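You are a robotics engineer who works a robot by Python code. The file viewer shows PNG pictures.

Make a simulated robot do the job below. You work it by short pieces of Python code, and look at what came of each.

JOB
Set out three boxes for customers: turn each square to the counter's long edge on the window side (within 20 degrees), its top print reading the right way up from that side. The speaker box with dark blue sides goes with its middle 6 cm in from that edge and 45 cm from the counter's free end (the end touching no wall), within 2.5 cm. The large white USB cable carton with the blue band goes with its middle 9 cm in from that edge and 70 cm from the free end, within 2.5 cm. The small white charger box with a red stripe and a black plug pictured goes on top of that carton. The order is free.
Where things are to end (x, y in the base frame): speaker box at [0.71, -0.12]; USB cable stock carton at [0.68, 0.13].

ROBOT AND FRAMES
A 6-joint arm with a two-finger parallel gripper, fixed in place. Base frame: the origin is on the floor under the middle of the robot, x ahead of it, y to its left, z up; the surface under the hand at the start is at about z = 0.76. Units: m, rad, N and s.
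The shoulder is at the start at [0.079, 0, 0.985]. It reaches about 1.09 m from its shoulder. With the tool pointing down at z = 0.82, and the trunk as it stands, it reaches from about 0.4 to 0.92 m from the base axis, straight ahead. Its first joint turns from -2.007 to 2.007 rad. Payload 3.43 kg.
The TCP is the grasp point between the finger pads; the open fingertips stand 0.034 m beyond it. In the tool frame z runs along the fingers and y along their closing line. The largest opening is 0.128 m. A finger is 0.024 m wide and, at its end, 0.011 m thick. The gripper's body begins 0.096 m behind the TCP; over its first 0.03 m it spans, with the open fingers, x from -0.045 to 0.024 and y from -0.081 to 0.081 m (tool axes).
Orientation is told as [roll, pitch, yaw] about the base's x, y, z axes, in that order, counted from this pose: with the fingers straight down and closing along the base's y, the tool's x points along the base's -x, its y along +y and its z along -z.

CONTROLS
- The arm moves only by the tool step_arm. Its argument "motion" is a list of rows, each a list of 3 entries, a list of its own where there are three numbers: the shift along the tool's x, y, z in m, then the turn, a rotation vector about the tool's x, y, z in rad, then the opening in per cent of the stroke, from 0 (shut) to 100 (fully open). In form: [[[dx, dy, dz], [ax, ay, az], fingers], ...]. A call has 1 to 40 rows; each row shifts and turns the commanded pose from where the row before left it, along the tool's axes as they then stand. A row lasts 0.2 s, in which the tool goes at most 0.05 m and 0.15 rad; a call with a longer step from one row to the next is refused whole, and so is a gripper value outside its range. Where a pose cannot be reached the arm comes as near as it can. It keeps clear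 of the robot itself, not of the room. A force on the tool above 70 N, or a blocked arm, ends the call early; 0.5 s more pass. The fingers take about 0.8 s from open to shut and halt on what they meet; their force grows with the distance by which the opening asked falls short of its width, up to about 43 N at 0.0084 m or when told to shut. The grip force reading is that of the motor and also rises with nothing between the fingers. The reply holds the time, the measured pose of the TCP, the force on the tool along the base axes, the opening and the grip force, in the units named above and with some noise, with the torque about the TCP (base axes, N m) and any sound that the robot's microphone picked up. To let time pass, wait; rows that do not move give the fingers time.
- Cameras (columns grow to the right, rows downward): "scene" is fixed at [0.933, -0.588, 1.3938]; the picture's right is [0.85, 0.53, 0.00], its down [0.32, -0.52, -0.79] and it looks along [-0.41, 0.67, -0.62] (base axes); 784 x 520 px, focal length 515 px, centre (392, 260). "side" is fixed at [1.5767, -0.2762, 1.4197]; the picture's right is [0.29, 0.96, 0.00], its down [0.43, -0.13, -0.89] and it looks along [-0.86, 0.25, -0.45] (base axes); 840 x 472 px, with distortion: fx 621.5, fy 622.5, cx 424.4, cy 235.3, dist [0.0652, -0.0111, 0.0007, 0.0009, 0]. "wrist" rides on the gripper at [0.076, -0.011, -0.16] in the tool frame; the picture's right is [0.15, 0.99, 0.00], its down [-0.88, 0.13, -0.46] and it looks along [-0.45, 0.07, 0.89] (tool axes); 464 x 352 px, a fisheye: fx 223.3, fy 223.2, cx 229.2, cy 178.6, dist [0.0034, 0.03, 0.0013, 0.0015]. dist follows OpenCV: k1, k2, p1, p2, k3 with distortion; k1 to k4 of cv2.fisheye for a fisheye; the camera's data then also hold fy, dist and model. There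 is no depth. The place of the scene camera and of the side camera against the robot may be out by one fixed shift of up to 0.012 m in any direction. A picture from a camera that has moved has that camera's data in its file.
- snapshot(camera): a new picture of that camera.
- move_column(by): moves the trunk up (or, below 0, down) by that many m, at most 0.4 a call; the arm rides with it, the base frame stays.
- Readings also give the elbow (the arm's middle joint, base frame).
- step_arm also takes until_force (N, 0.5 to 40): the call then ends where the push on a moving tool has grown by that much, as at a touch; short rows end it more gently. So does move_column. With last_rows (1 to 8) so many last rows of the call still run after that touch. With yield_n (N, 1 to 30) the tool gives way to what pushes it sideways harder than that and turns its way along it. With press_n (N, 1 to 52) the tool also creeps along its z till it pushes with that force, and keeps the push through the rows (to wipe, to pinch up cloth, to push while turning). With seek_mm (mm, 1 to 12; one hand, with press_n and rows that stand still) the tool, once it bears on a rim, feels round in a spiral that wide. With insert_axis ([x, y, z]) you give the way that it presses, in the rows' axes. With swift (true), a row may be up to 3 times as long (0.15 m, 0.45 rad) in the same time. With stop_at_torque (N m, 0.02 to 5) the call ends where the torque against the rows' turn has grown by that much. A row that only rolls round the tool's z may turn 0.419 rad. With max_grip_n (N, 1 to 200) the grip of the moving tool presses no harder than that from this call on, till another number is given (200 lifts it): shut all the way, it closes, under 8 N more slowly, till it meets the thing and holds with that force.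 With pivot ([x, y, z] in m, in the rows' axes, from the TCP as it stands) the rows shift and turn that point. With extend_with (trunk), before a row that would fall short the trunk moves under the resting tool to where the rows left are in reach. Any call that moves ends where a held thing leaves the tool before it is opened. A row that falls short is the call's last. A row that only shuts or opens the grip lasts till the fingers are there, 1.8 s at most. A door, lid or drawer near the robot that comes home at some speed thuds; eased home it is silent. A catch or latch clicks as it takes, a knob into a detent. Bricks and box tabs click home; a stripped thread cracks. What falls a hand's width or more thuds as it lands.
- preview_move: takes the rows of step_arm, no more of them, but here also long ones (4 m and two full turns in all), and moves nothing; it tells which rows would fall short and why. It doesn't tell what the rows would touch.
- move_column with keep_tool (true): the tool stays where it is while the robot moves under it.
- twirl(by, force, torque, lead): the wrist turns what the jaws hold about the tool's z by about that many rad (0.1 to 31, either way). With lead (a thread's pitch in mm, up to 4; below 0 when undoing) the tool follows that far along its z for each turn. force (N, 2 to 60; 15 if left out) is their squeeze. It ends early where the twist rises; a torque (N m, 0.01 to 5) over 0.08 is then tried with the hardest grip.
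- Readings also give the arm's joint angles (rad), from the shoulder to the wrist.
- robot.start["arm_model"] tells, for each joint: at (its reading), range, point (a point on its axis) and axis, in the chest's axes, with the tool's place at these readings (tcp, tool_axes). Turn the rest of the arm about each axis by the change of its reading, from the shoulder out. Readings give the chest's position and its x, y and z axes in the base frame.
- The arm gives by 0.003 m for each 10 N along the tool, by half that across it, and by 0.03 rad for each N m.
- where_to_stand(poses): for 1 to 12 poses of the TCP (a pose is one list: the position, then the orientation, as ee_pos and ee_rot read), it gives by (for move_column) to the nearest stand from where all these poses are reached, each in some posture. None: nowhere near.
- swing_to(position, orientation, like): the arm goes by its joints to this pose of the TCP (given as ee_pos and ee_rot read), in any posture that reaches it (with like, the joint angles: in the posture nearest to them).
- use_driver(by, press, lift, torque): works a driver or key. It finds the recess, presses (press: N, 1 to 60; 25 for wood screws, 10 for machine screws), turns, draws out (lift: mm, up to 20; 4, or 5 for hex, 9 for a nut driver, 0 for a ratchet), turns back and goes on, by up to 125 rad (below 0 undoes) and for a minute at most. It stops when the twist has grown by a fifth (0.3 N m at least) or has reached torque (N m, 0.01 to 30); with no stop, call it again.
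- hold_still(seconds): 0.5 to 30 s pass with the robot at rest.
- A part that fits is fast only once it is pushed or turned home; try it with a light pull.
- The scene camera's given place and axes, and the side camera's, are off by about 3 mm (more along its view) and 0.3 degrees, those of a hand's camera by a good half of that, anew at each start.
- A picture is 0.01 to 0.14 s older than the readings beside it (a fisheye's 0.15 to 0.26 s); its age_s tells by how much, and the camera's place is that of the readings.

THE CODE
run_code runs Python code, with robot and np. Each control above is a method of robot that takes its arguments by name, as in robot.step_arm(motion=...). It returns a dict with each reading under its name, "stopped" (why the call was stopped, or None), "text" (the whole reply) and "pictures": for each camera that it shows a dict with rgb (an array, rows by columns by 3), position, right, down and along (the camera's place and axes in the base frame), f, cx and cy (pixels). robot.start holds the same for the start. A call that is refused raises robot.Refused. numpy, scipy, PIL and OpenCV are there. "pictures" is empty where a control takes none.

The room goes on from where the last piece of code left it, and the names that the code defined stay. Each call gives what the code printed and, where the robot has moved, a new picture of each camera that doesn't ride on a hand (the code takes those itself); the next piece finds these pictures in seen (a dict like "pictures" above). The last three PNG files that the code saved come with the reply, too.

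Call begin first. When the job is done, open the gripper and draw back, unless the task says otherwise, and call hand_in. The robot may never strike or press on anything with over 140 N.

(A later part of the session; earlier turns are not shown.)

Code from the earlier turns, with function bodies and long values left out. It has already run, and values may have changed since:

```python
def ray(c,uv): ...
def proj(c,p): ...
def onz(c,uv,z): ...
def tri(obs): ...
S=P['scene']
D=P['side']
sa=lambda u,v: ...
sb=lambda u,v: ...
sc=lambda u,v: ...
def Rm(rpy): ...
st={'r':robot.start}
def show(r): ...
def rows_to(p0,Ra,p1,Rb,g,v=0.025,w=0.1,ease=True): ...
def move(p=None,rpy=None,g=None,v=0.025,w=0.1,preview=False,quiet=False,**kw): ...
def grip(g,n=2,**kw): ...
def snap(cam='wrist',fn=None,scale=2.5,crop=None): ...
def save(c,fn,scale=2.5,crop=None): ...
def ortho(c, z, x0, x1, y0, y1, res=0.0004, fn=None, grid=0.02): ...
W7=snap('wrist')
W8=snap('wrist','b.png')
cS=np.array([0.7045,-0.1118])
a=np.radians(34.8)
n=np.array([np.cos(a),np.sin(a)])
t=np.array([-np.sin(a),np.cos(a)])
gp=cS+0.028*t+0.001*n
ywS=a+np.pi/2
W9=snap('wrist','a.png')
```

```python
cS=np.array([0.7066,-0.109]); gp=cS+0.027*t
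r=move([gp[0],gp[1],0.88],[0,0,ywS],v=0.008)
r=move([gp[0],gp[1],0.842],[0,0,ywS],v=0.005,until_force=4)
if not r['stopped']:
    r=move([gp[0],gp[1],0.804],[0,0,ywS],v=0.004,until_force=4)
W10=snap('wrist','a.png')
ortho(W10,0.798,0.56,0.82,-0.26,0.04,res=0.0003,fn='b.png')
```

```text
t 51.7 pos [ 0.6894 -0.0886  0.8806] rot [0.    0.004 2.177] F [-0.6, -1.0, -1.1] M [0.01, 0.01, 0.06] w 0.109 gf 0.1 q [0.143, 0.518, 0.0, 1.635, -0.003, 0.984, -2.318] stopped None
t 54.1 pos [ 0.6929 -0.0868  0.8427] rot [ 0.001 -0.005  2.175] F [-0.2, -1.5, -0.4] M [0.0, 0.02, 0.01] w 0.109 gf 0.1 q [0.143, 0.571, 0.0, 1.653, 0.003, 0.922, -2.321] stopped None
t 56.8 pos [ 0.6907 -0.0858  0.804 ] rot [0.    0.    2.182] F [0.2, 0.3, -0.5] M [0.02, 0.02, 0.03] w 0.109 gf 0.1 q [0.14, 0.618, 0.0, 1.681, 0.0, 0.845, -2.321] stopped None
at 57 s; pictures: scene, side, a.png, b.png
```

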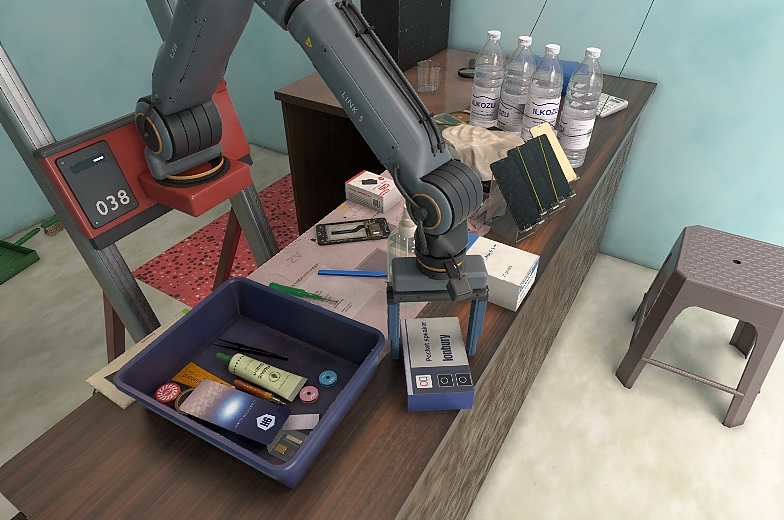

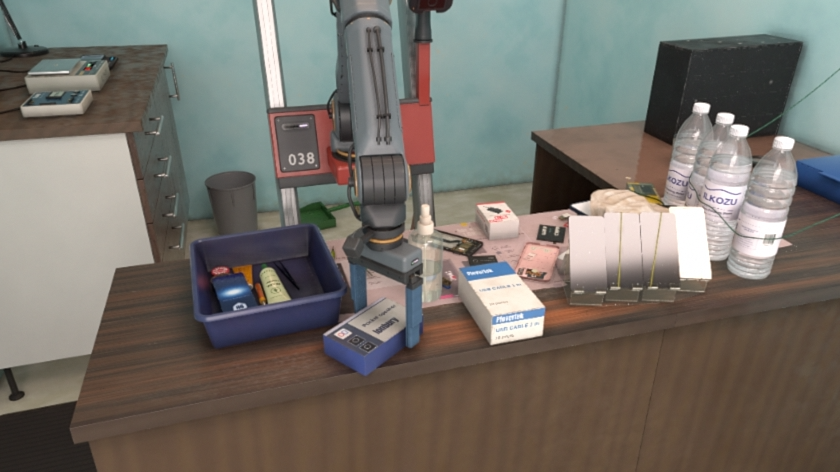

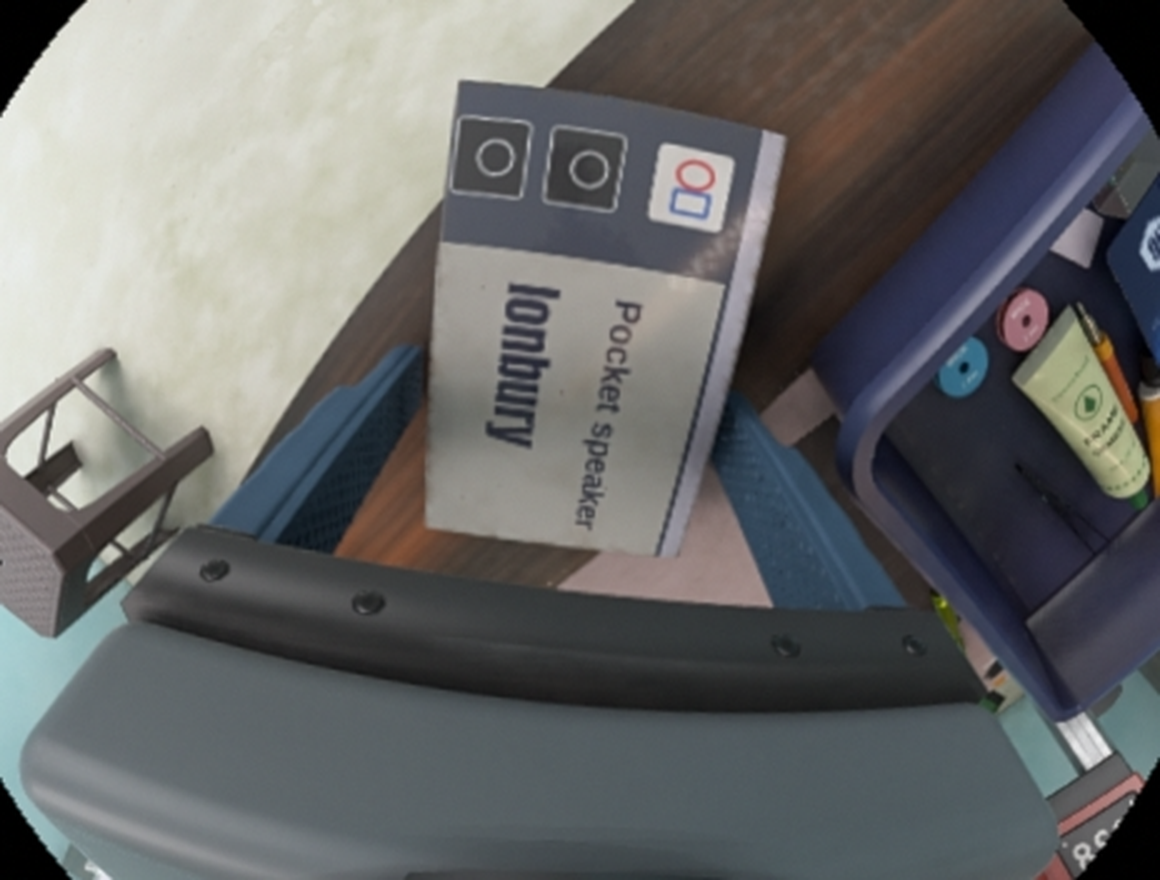

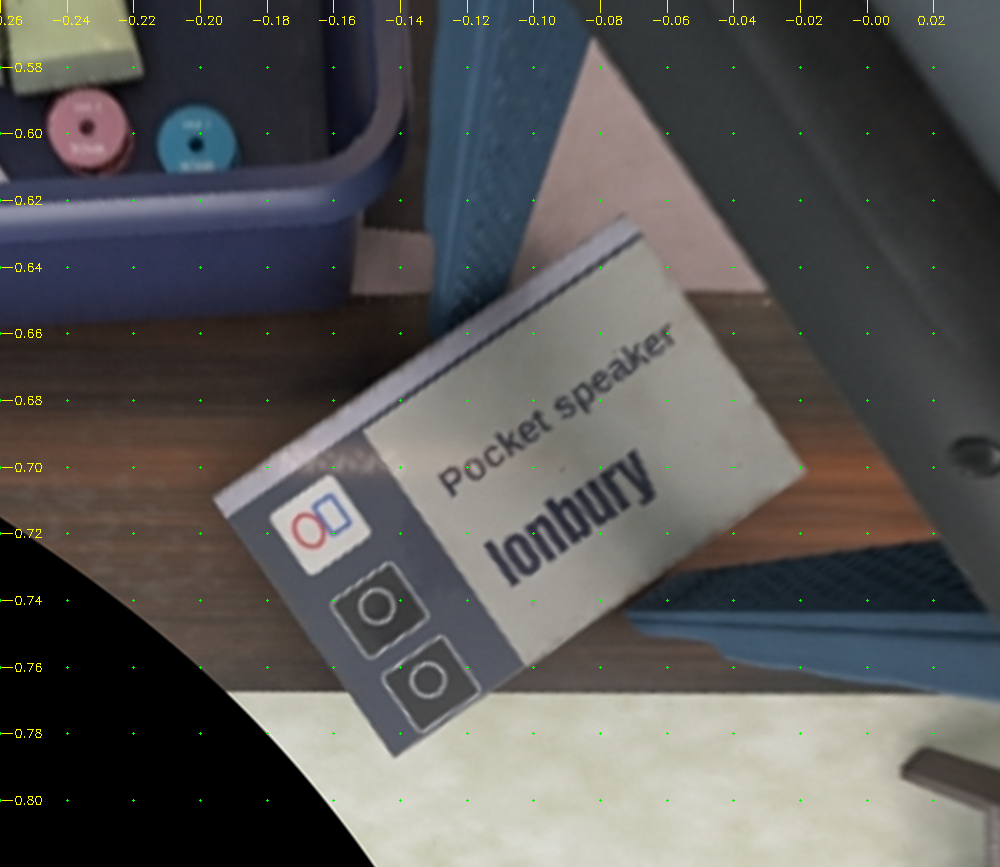

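```python
r=move([gp[0],gp[1],0.801],[0,0,ywS],v=0.002,until_force=4)
grip(0,n=3,max_grip_n=24)
st['r']=robot.hold_still(seconds=0.5); show(st['r'])
p=np.array(st['r']['ee_pos']); zpick=p[2]
r=move(p+[0.002,0.001,0.016],[0,0,ywS],v=0.005)
st['r']=robot.hold_still(seconds=0.8); show(st['r'])
W11=snap('wrist','a.png')
ortho(W11,0.814,0.56,0.82,-0.26,0.04,res=0.0003,fn='b.png')
```

```text
t 57.8 pos [ 0.6917 -0.0877  0.8013] rot [0.    0.    2.182] F [0.5, 0.4, -0.5] M [0.01, 0.07, -0.01] w 0.109 gf 0.1 q [0.141, 0.625, 0.0, 1.679, 0.0, 0.84, -2.323] stopped None
t 59.6 pos [ 0.6916 -0.0876  0.8013] rot [0.   0.   2.18] F [0.2, -0.6, 0.4] M [0.08, 0.1, -0.03] w 0.0931 gf 24.3 q [0.141, 0.625, 0.0, 1.679, -0.002, 0.84, -2.321] stopped None
  > mean force: [-0.17, -0.07, 0.46]
t 60.1 pos [ 0.6917 -0.0876  0.8012] rot [0.    0.    2.182] F [0.6, -1.2, 0.6] M [-0.19, -0.08, -0.11] w 0.0931 gf 23.9 q [0.141, 0.625, 0.0, 1.679, -0.002, 0.84, -2.321] stopped None
  > mean force: [-0.49, 0.2, 0.81]
t 61.7 pos [ 0.6931 -0.086   0.8164] rot [0.001 0.005 2.173] F [-0.6, -0.1, -2.8] M [0.07, 0.0, 0.02] w 0.0931 gf 24.4 q [0.138, 0.604, 0.0, 1.669, -0.007, 0.867, -2.306] stopped None
t 62.5 pos [ 0.6932 -0.0859  0.8164] rot [0.001 0.005 2.173] F [0.1, -1.2, -4.0] M [0.05, 0.04, 0.0] w 0.0931 gf 24.3 q [0.138, 0.604, 0.0, 1.669, -0.007, 0.867, -2.306] stopped None
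  > mean force: [0.06, -0.05, -2.38]
at 63 s; pictures: scene, side, a.png, b.png
```

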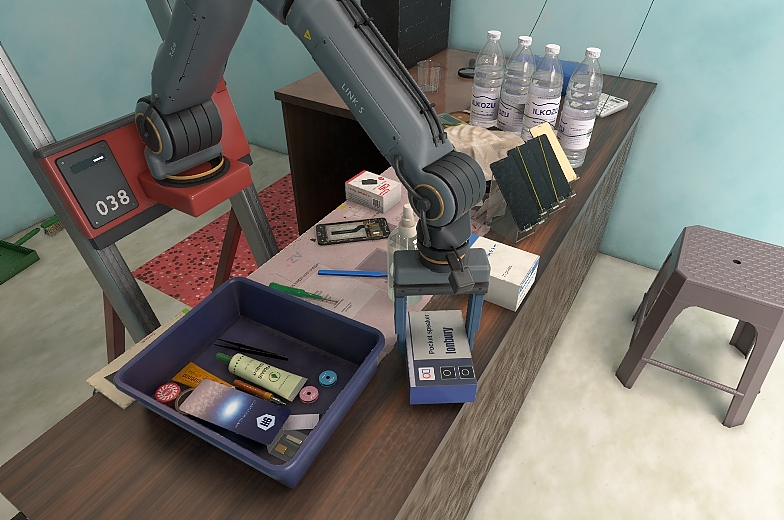

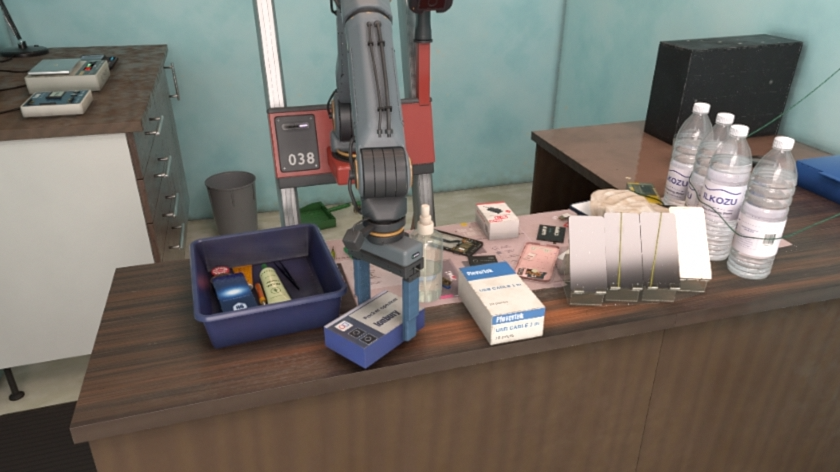

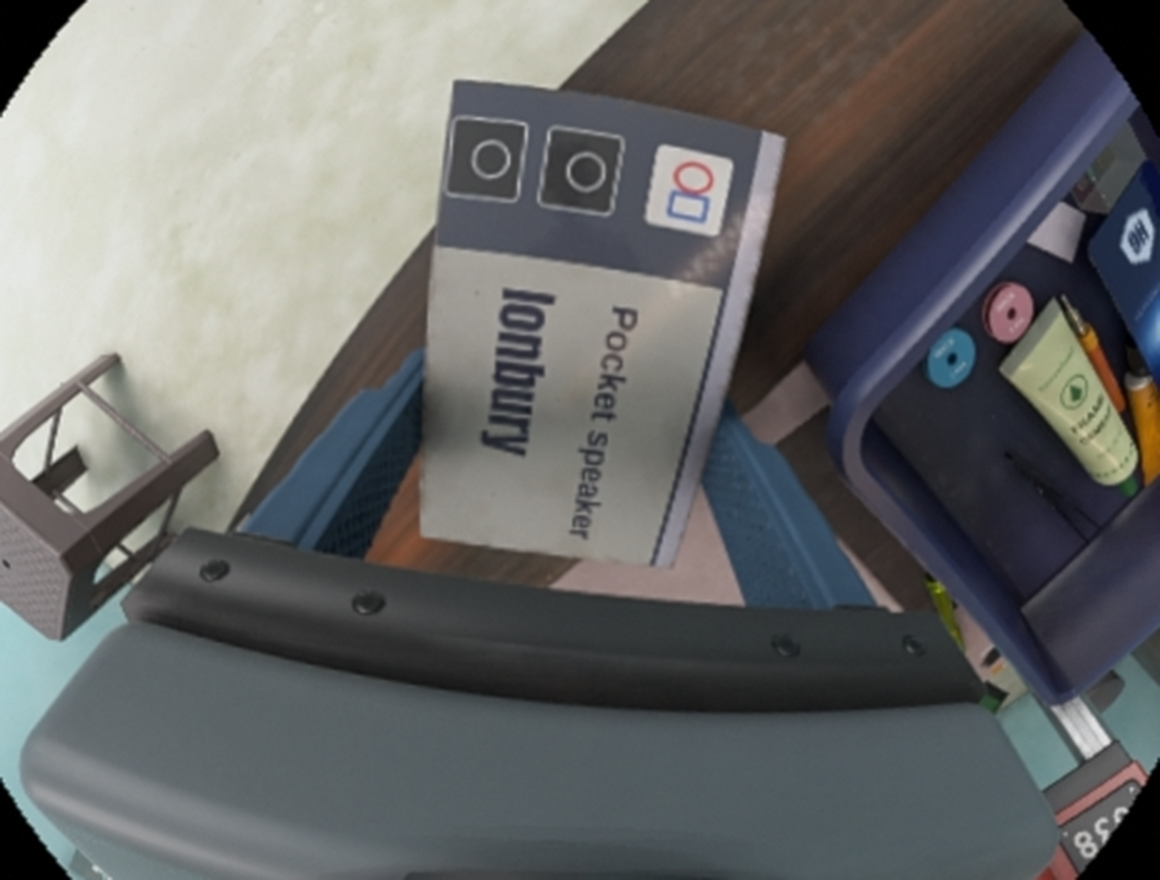

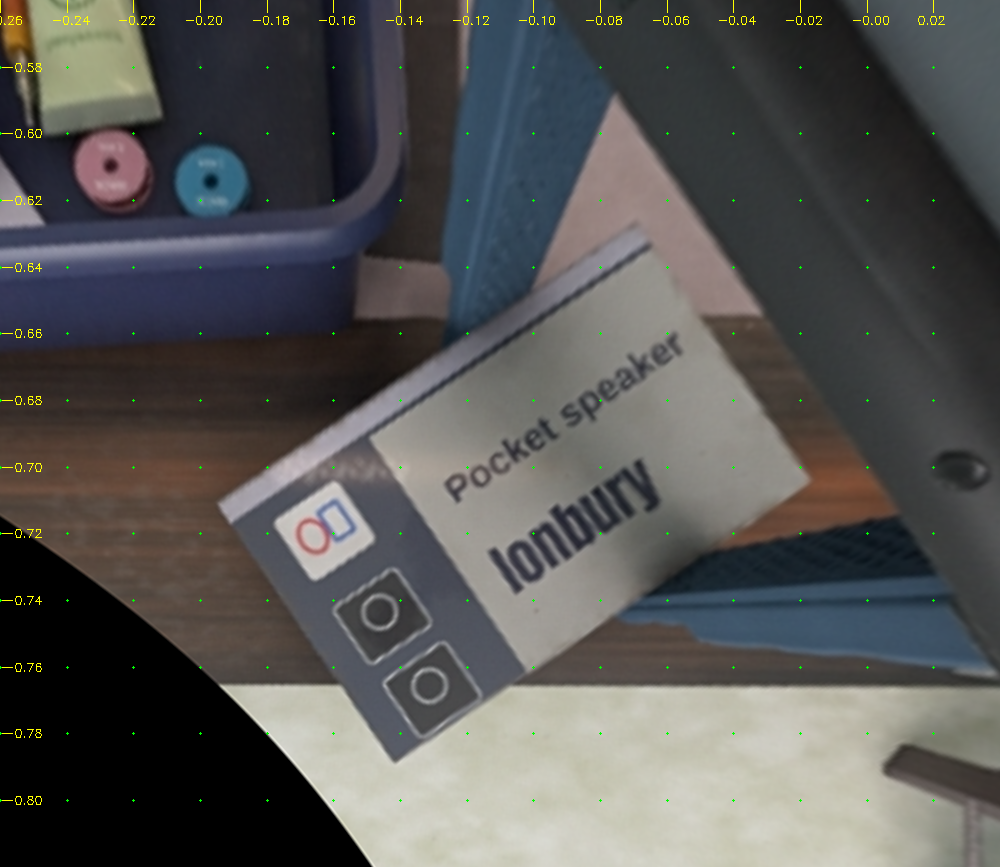

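```python
r=move([0.714,-0.095,0.817],[0,0,np.pi/2],v=0.006,w=0.05)
st['r']=robot.hold_still(seconds=0.6); show(st['r'])
W12=snap('wrist')
ortho(W12,0.814,0.56,0.82,-0.26,0.04,res=0.0003,fn='b.png')
if not r['stopped']:
    r=move([0.711,-0.095,0.809],[0,0,np.pi/2],v=0.003)
    r=move([0.711,-0.095,0.797],[0,0,np.pi/2],v=0.0012,until_force=4)
    st['r']=robot.hold_still(seconds=0.6); show(st['r'])
W13=snap('wrist','a.png')
ortho(W13,0.798,0.56,0.82,-0.26,0.04,res=0.0003,fn='c.png')
```

```text
t 65.8 pos [ 0.7155 -0.097   0.8158] rot [-0.002 -0.006  1.578] F [0.6, 0.4, -2.6] M [0.06, 0.01, -0.03] w 0.0931 gf 24.5 q [0.152, 0.651, 0.0, 1.585, 0.007, 0.906, -1.735] stopped None
t 66.4 pos [ 0.7153 -0.0969  0.816 ] rot [-0.002 -0.006  1.578] F [0.0, -0.2, -2.1] M [0.09, 0.04, -0.02] w 0.0931 gf 24.0 q [0.152, 0.649, 0.0, 1.587, 0.007, 0.904, -1.735] stopped None
  > mean force: [0.21, 0.25, -2.3]
t 67.6 pos [ 0.7103 -0.0941  0.8102] rot [0.001 0.003 1.569] F [-0.2, -0.4, -2.6] M [0.07, -0.01, -0.02] w 0.0931 gf 24.2 q [0.147, 0.651, 0.0, 1.604, -0.003, 0.888, -1.712] stopped None
t 70.6 pos [ 0.7105 -0.0949  0.8002] rot [0.001 0.002 1.569] F [1.0, -0.1, -1.0] M [0.13, 0.0, -0.01] w 0.0931 gf 24.0 q [0.148, 0.663, 0.0, 1.606, -0.003, 0.873, -1.714] stopped stopped in row 12: the force on the tool changed by as much as was asked; the commanded pose now lies on the row's line, as far along as the tool got
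  > stopped in row 12: the force on the tool changed by as much as was asked; the commanded pose now lies on the row's line, as far along as the tool got
t 71.2 pos [ 0.7105 -0.0949  0.8002] rot [0.001 0.003 1.569] F [-0.9, -0.2, -2.2] M [0.08, 0.0, -0.03] w 0.0931 gf 24.3 q [0.148, 0.663, 0.0, 1.606, -0.003, 0.873, -1.714] stopped None
  > mean force: [0.29, -0.02, -2.07]
at 71 s; pictures: scene, side, b.png, a.png, c.png
```

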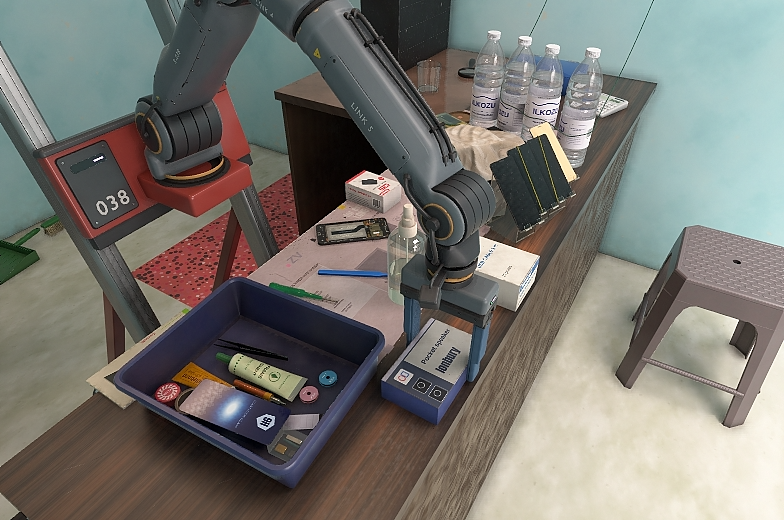

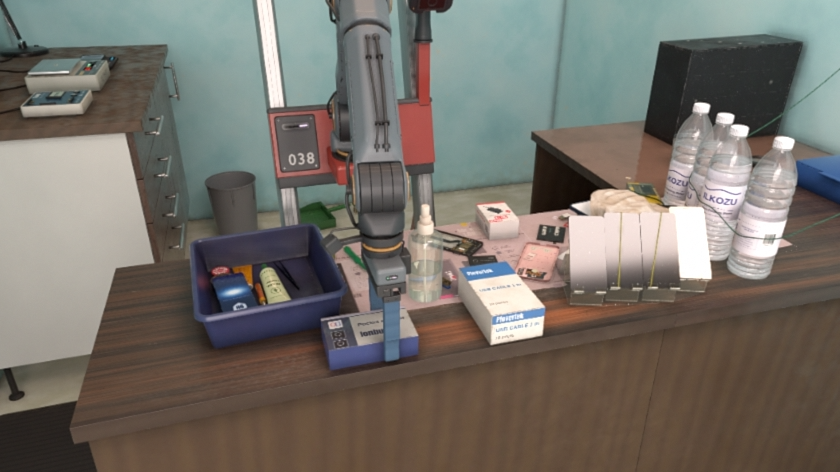

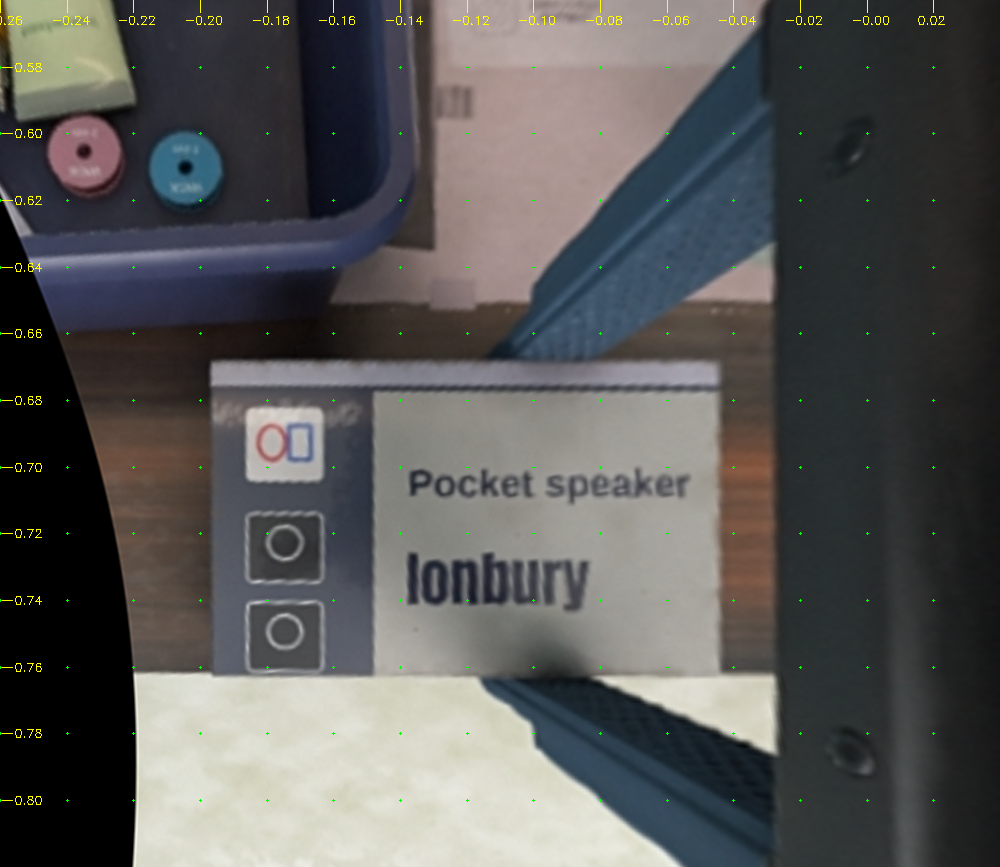

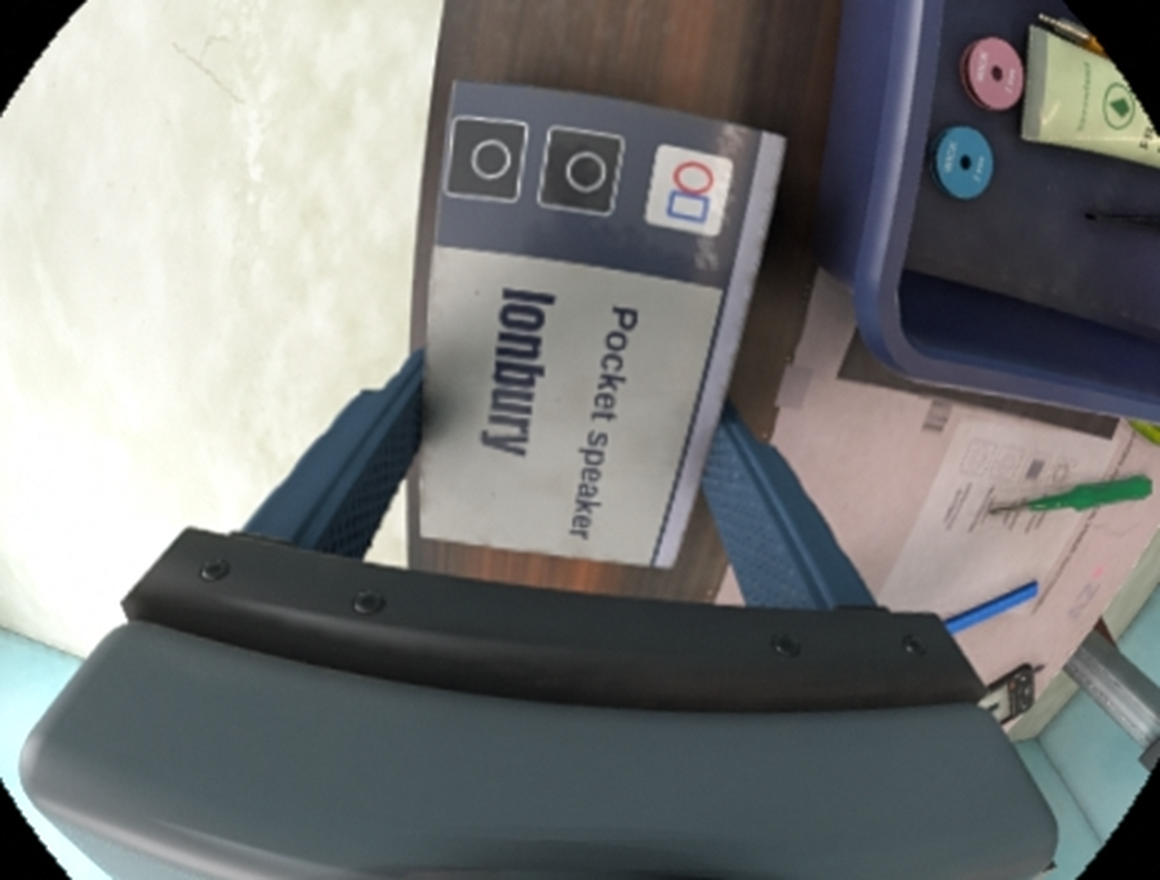

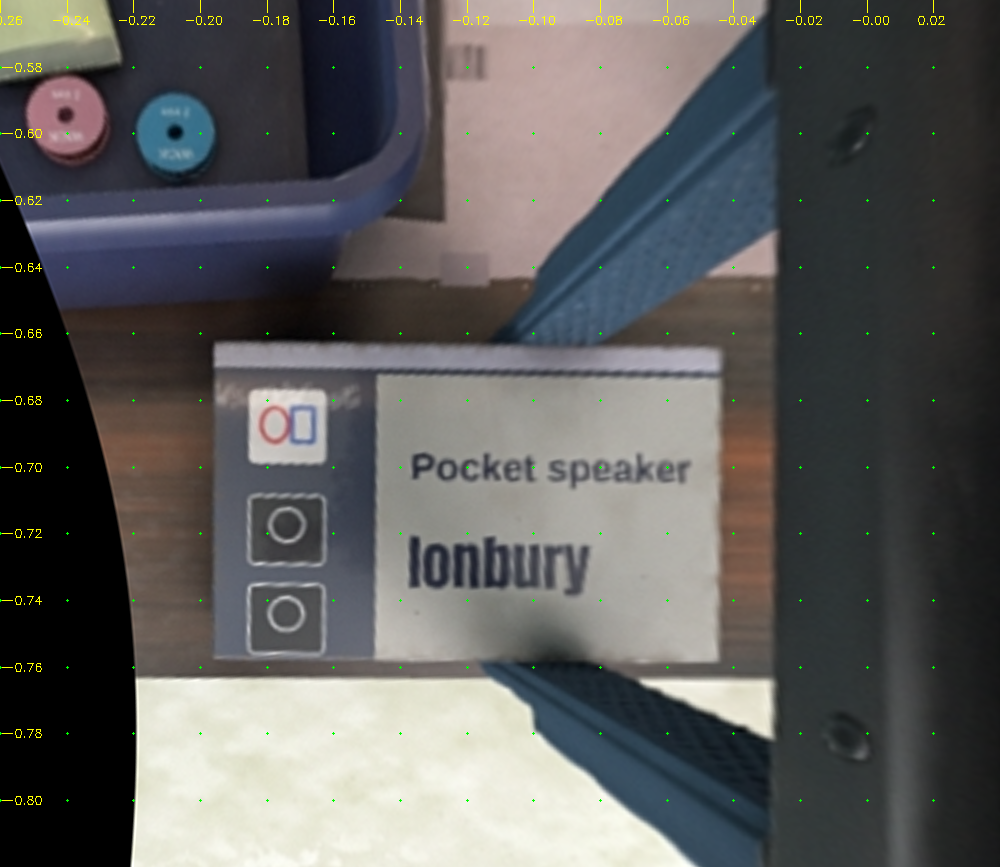

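```python
r=move([0.7105,-0.0949,0.7995],[0,0,np.pi/2],v=0.0015,quiet=True)
grip(88,n=3)
move([0.7105,-0.095,0.87],[0,0,np.pi/2],v=0.012,quiet=True)
move([0.71,-0.095,1.06],[0,0,np.pi/2])
ywC=np.radians(176.3); cC=np.array([0.3465,0.2620])
move([cC[0],cC[1],1.04],[0,0,ywC],preview=True)
print(robot.where_to_stand(poses=[[cC[0],cC[1],0.80,0,0,ywC]])['text'])
```

```text
t 73.0 pos [ 0.7112 -0.0944  0.7993] rot [0.002 0.    1.569] F [0.0, -0.2, -0.1] M [-0.01, 0.01, 0.0] w 0.1119 gf 0.1 q [0.148, 0.667, 0.0, 1.606, 0.0, 0.871, -1.717] stopped None
  > mean force: [-0.34, 0.27, 0.52]
t 77.3 pos [ 0.7071 -0.0963  1.0596] rot [0.002 0.    1.569] F [0.9, 1.0, 1.4] M [0.03, 0.0, -0.03] w 0.1119 gf 0.1 q [0.152, 0.442, 0.0, 1.314, 0.0, 1.389, -1.719] stopped None
every row is in reach
by: 0.0
at 77 s; pictures: scene, side
```

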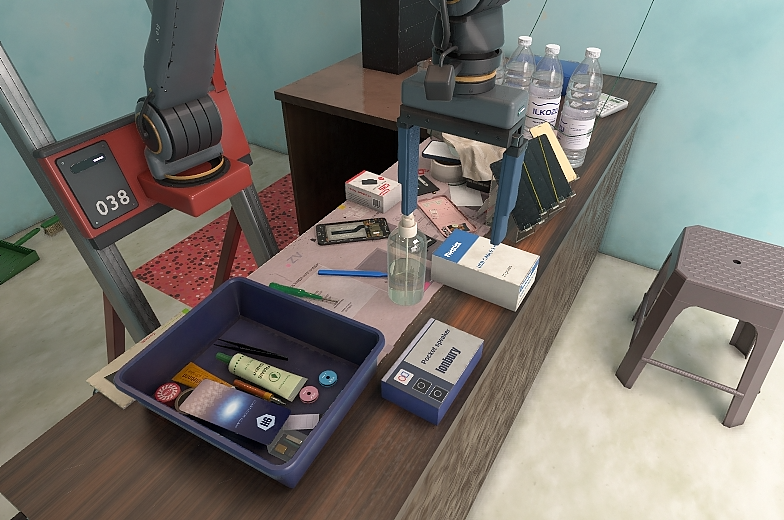

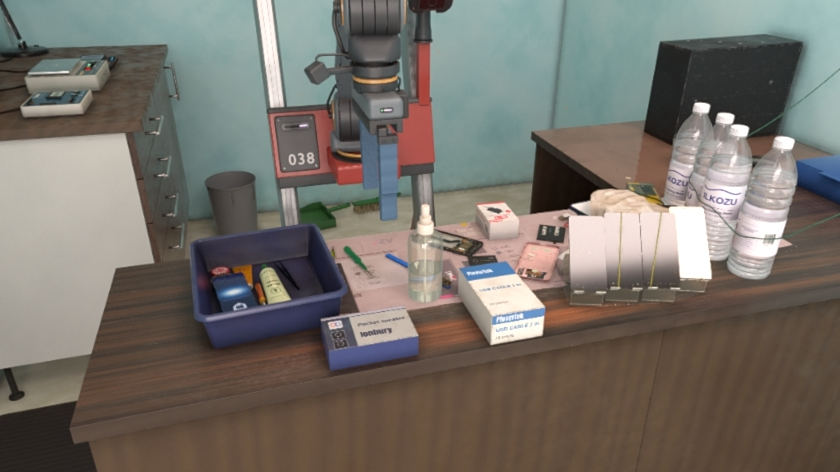

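```python
r=move([cC[0],cC[1],1.05],[0,0,ywC],g=78,v=0.025)
r=move([cC[0],cC[1],0.885],[0,0,ywC],v=0.02)
st['r']=robot.hold_still(seconds=0.5); show(st['r'])
W14=snap('wrist','a.png')
ortho(W14,0.808,0.26,0.46,0.16,0.36,res=0.00025,fn='b.png')
def tri2(names):
    pass
for i,(u1,u2) in enumerate([((535,97),None)]): pass
```

```text
t 82.3 pos [0.3466 0.26   1.0516] rot [-0.002  0.     3.079] F [0.3, -0.2, 0.1] M [-0.01, 0.02, 0.01] w 0.0999 gf 0.1 q [-0.771, -0.182, 0.0, 2.1, 0.0, 1.223, -2.309] stopped None
t 84.8 pos [0.348  0.2625 0.8835] rot [-0.003 -0.002  3.078] F [0.0, 0.6, -0.1] M [0.03, 0.0, 0.01] w 0.0999 gf 0.1 q [-0.773, 0.024, 0.0, 2.335, 0.003, 0.782, -2.309] stopped None
t 85.3 pos [0.3479 0.2624 0.8838] rot [-0.003 -0.002  3.078] F [0.0, 0.6, 0.1] M [0.01, 0.02, 0.02] w 0.0999 gf 0.1 q [-0.773, 0.023, 0.0, 2.337, 0.003, 0.782, -2.309] stopped None
  > mean force: [0.2, -0.15, 0.17]
at 85 s; pictures: scene, side, a.png, b.png
```

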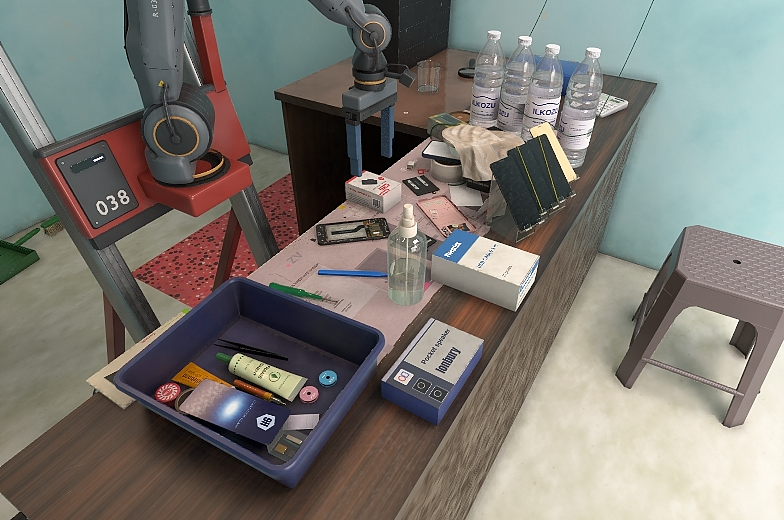

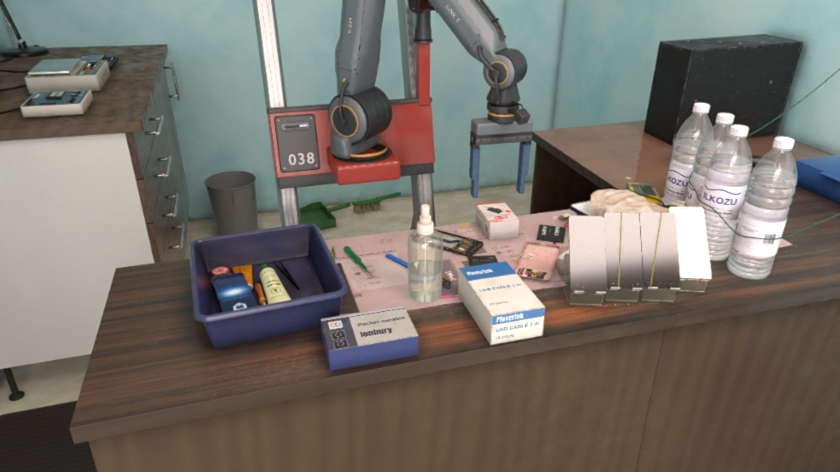

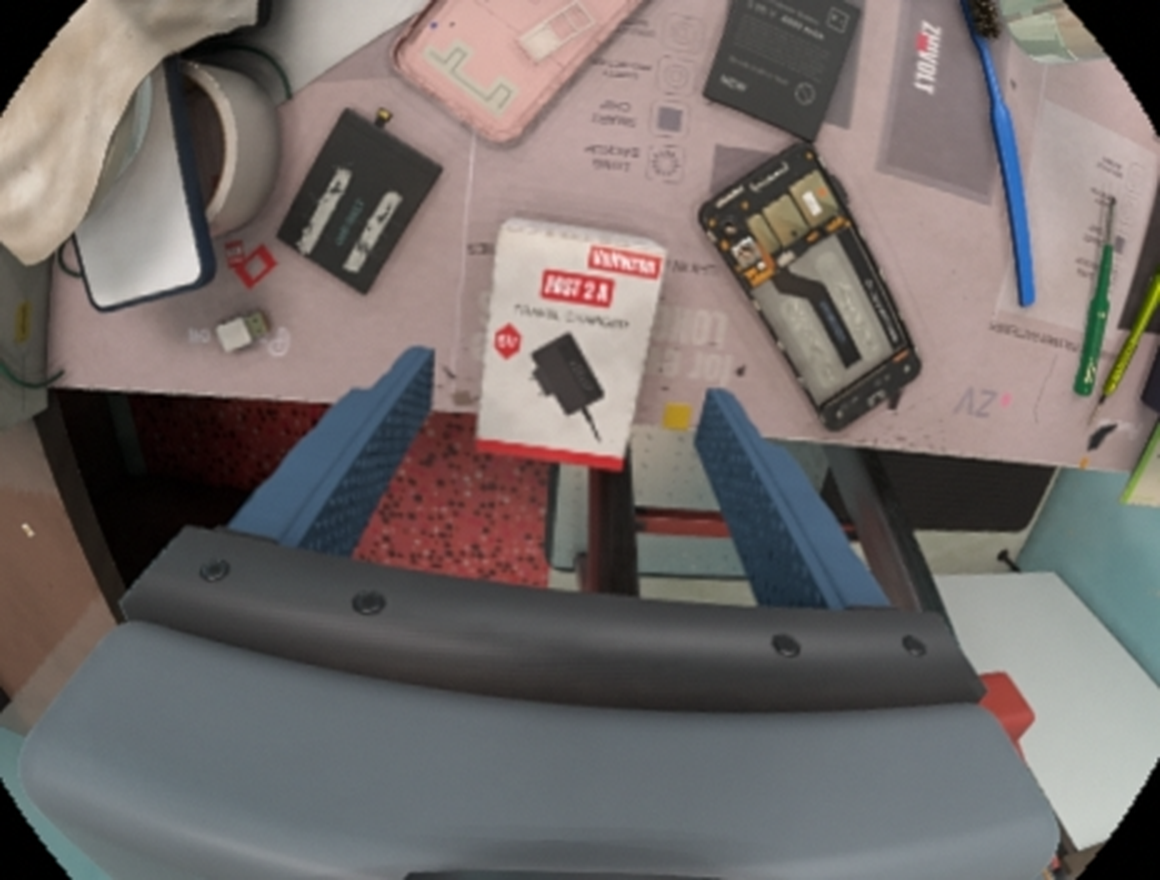

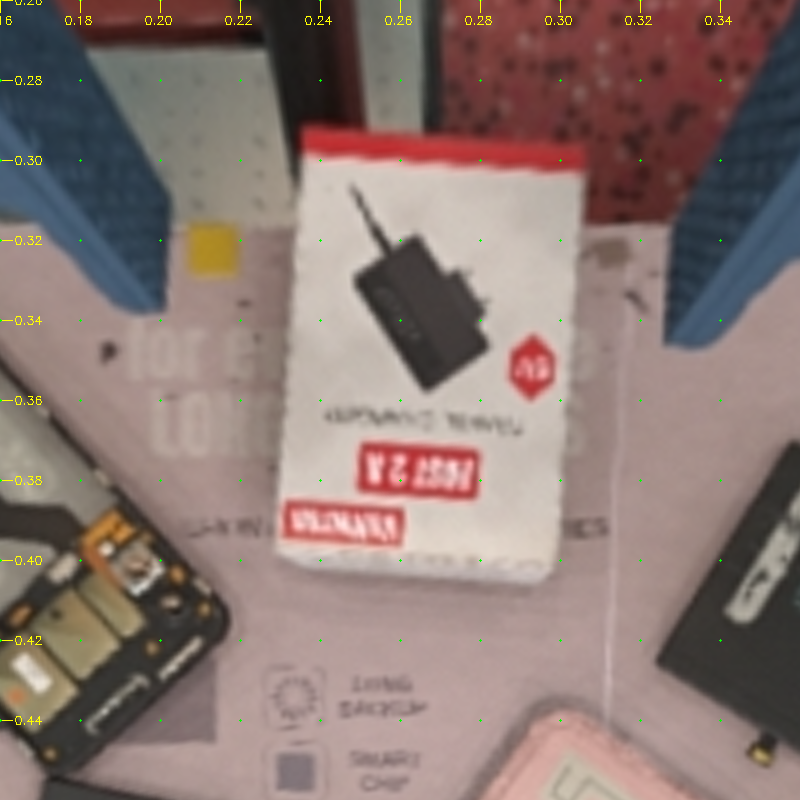

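```python
cC=np.array([0.347,0.2648])
r=move([cC[0],cC[1],0.852],[0,0,ywC],v=0.012)
r=move([cC[0],cC[1],0.806],[0,0,ywC],v=0.005,until_force=4)
if not r['stopped']:
    grip(0,n=3,max_grip_n=16)
    st['r']=robot.hold_still(seconds=0.5); show(st['r'])
    p=np.array(st['r']['ee_pos']); zpick=p[2]
    r=move(p+[0,0,0.04],[0,0,ywC],v=0.01)
    st['r']=robot.hold_still(seconds=0.8); show(st['r'])
W15=snap('wrist','a.png')
```

```text
t 86.6 pos [0.3459 0.2645 0.8509] rot [0.006 0.002 3.079] F [0.8, -0.4, -0.5] M [-0.01, 0.02, -0.02] w 0.0999 gf 0.1 q [-0.785, 0.087, 0.0, 2.361, -0.01, 0.696, -2.285] stopped None
t 89.1 pos [0.3472 0.2659 0.8073] rot [-0.004  0.004  3.079] F [-0.4, 0.3, 1.0] M [-0.02, 0.04, -0.06] w 0.0999 gf 0.0 q [-0.78, 0.183, 0.0, 2.393, 0.0, 0.56, -2.299] stopped None
t 92.4 pos [0.3464 0.2645 0.8063] rot [-0.002  0.004  3.079] F [-0.3, 0.0, -0.1] M [-0.01, 0.0, -0.04] w 0.0705 gf 12.8 q [-0.78, 0.185, 0.0, 2.395, -0.002, 0.559, -2.299] stopped None
  > mean force: [0.13, -0.14, 0.08]
t 92.9 pos [0.3464 0.2645 0.8063] rot [-0.002  0.004  3.079] F [0.1, -1.0, 0.2] M [-0.03, 0.03, 0.02] w 0.0705 gf 13.0 q [-0.78, 0.185, 0.0, 2.395, -0.002, 0.559, -2.299] stopped None
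  > mean force: [-0.29, -0.45, -0.05]
t 95.3 pos [0.3483 0.266  0.8466] rot [-0.002  0.001  3.074] F [0.2, -0.4, -1.1] M [-0.01, -0.02, 0.02] w 0.0705 gf 12.9 q [-0.78, 0.098, 0.0, 2.367, 0.0, 0.675, -2.293] stopped None
t 96.1 pos [0.3476 0.2653 0.8464] rot [-0.002  0.001  3.074] F [-0.1, -0.2, -0.4] M [-0.03, -0.03, -0.02] w 0.0705 gf 12.9 q [-0.777, 0.098, 0.0, 2.367, 0.0, 0.677, -2.297] stopped None
  > mean force: [0.2, -0.14, -0.72]
at 96 s; pictures: scene, side, a.png
```

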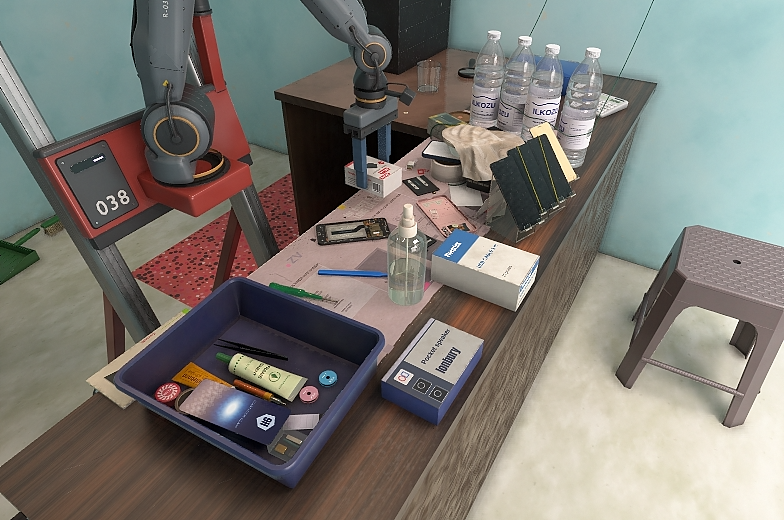

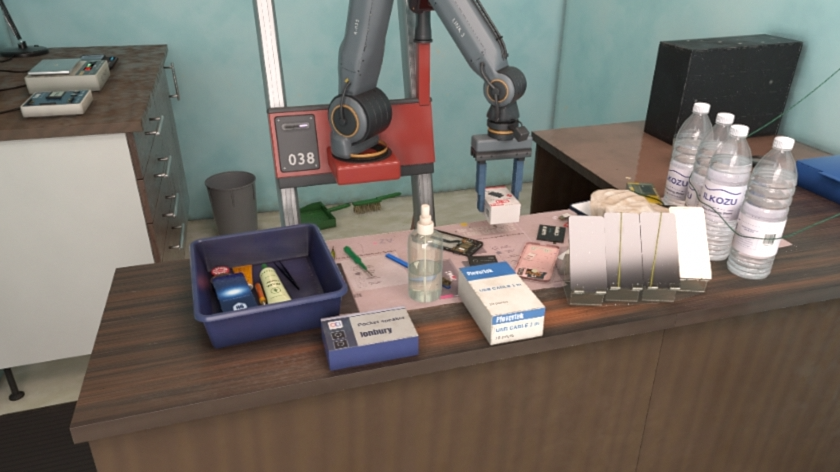

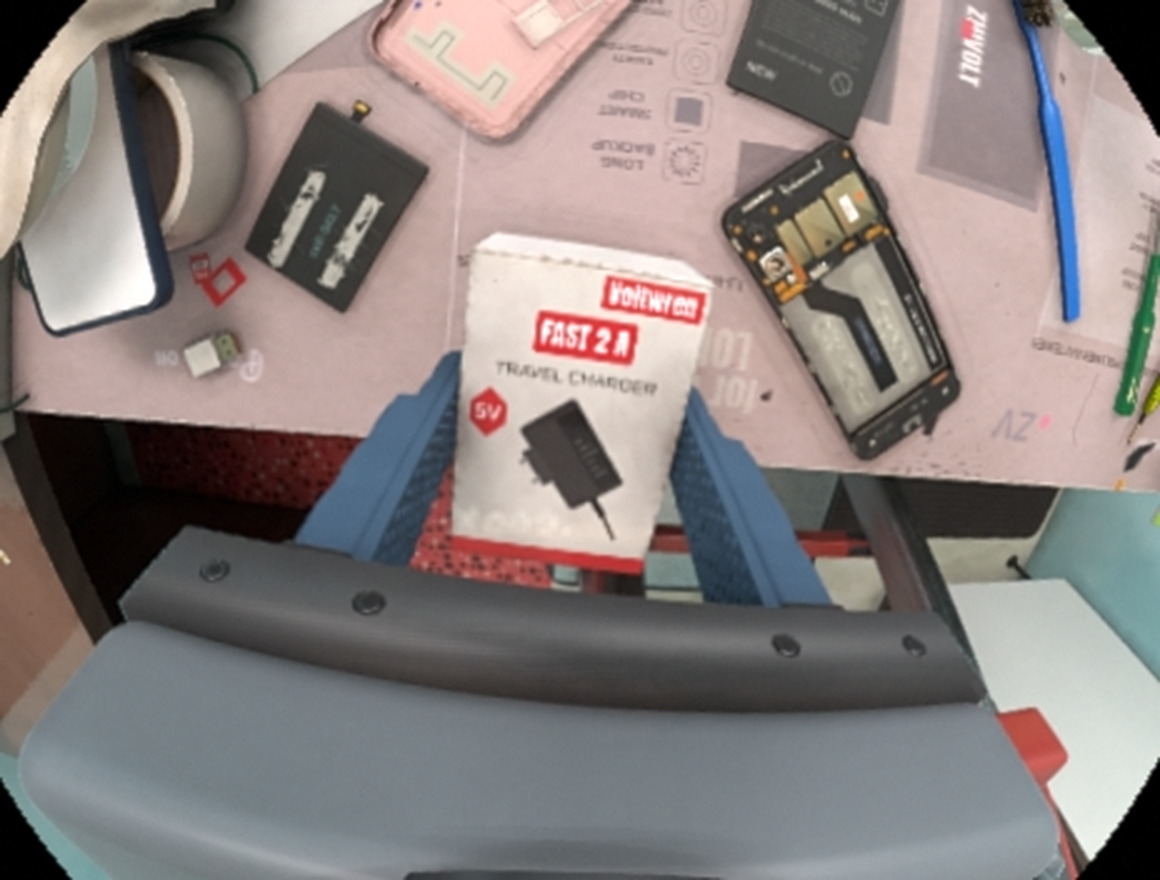

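```python
r=move([0.37,0.255,1.04],[0,0,ywC],v=0.02,quiet=True)
assert not r['stopped']
r=move([0.46,0.21,1.04],[0,0,np.pi/2],v=0.02,w=0.11,quiet=True)
assert not r['stopped']
r=move([0.60,0.16,1.04],[0,0,0],v=0.02,w=0.11)
assert not r['stopped']
r=move([0.68,0.13,1.03],[0,0,0],v=0.02,quiet=True)
r=move([0.68,0.13,0.895],[0,0,0],v=0.018)
st['r']=robot.hold_still(seconds=0.6); show(st['r'])
W16=snap('wrist','a.png')
ortho(W16,0.819,0.56,0.80,0.02,0.24,res=0.0003,fn='b.png')
ortho(W16,st['r']['ee_pos'][2],0.56,0.80,0.02,0.24,res=0.0003,fn='c.png')
```

```text
t 107.1 pos [0.6006 0.1589 1.0391] rot [ 0.005  0.005 -0.001] F [-0.7, -0.3, -1.6] M [0.04, 0.03, 0.0] w 0.0705 gf 12.8 q [-0.293, 0.23, 0.0, 1.665, 0.005, 1.253, 0.293] stopped None
t 111.8 pos [0.6793 0.1296 0.8957] rot [ 0.003 -0.001 -0.001] F [-0.2, 0.1, -0.6] M [0.02, 0.0, 0.01] w 0.0705 gf 12.5 q [-0.211, 0.496, 0.0, 1.634, 0.002, 1.011, 0.213] stopped None
t 112.4 pos [0.6794 0.1296 0.8959] rot [ 0.003 -0.001 -0.001] F [0.8, -0.8, -0.7] M [0.02, 0.01, -0.01] w 0.0705 gf 12.8 q [-0.211, 0.496, 0.0, 1.634, 0.002, 1.011, 0.213] stopped None
  > mean force: [-0.06, -0.05, -0.58]
at 112 s; pictures: scene, side, a.png, b.png, c.png
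```

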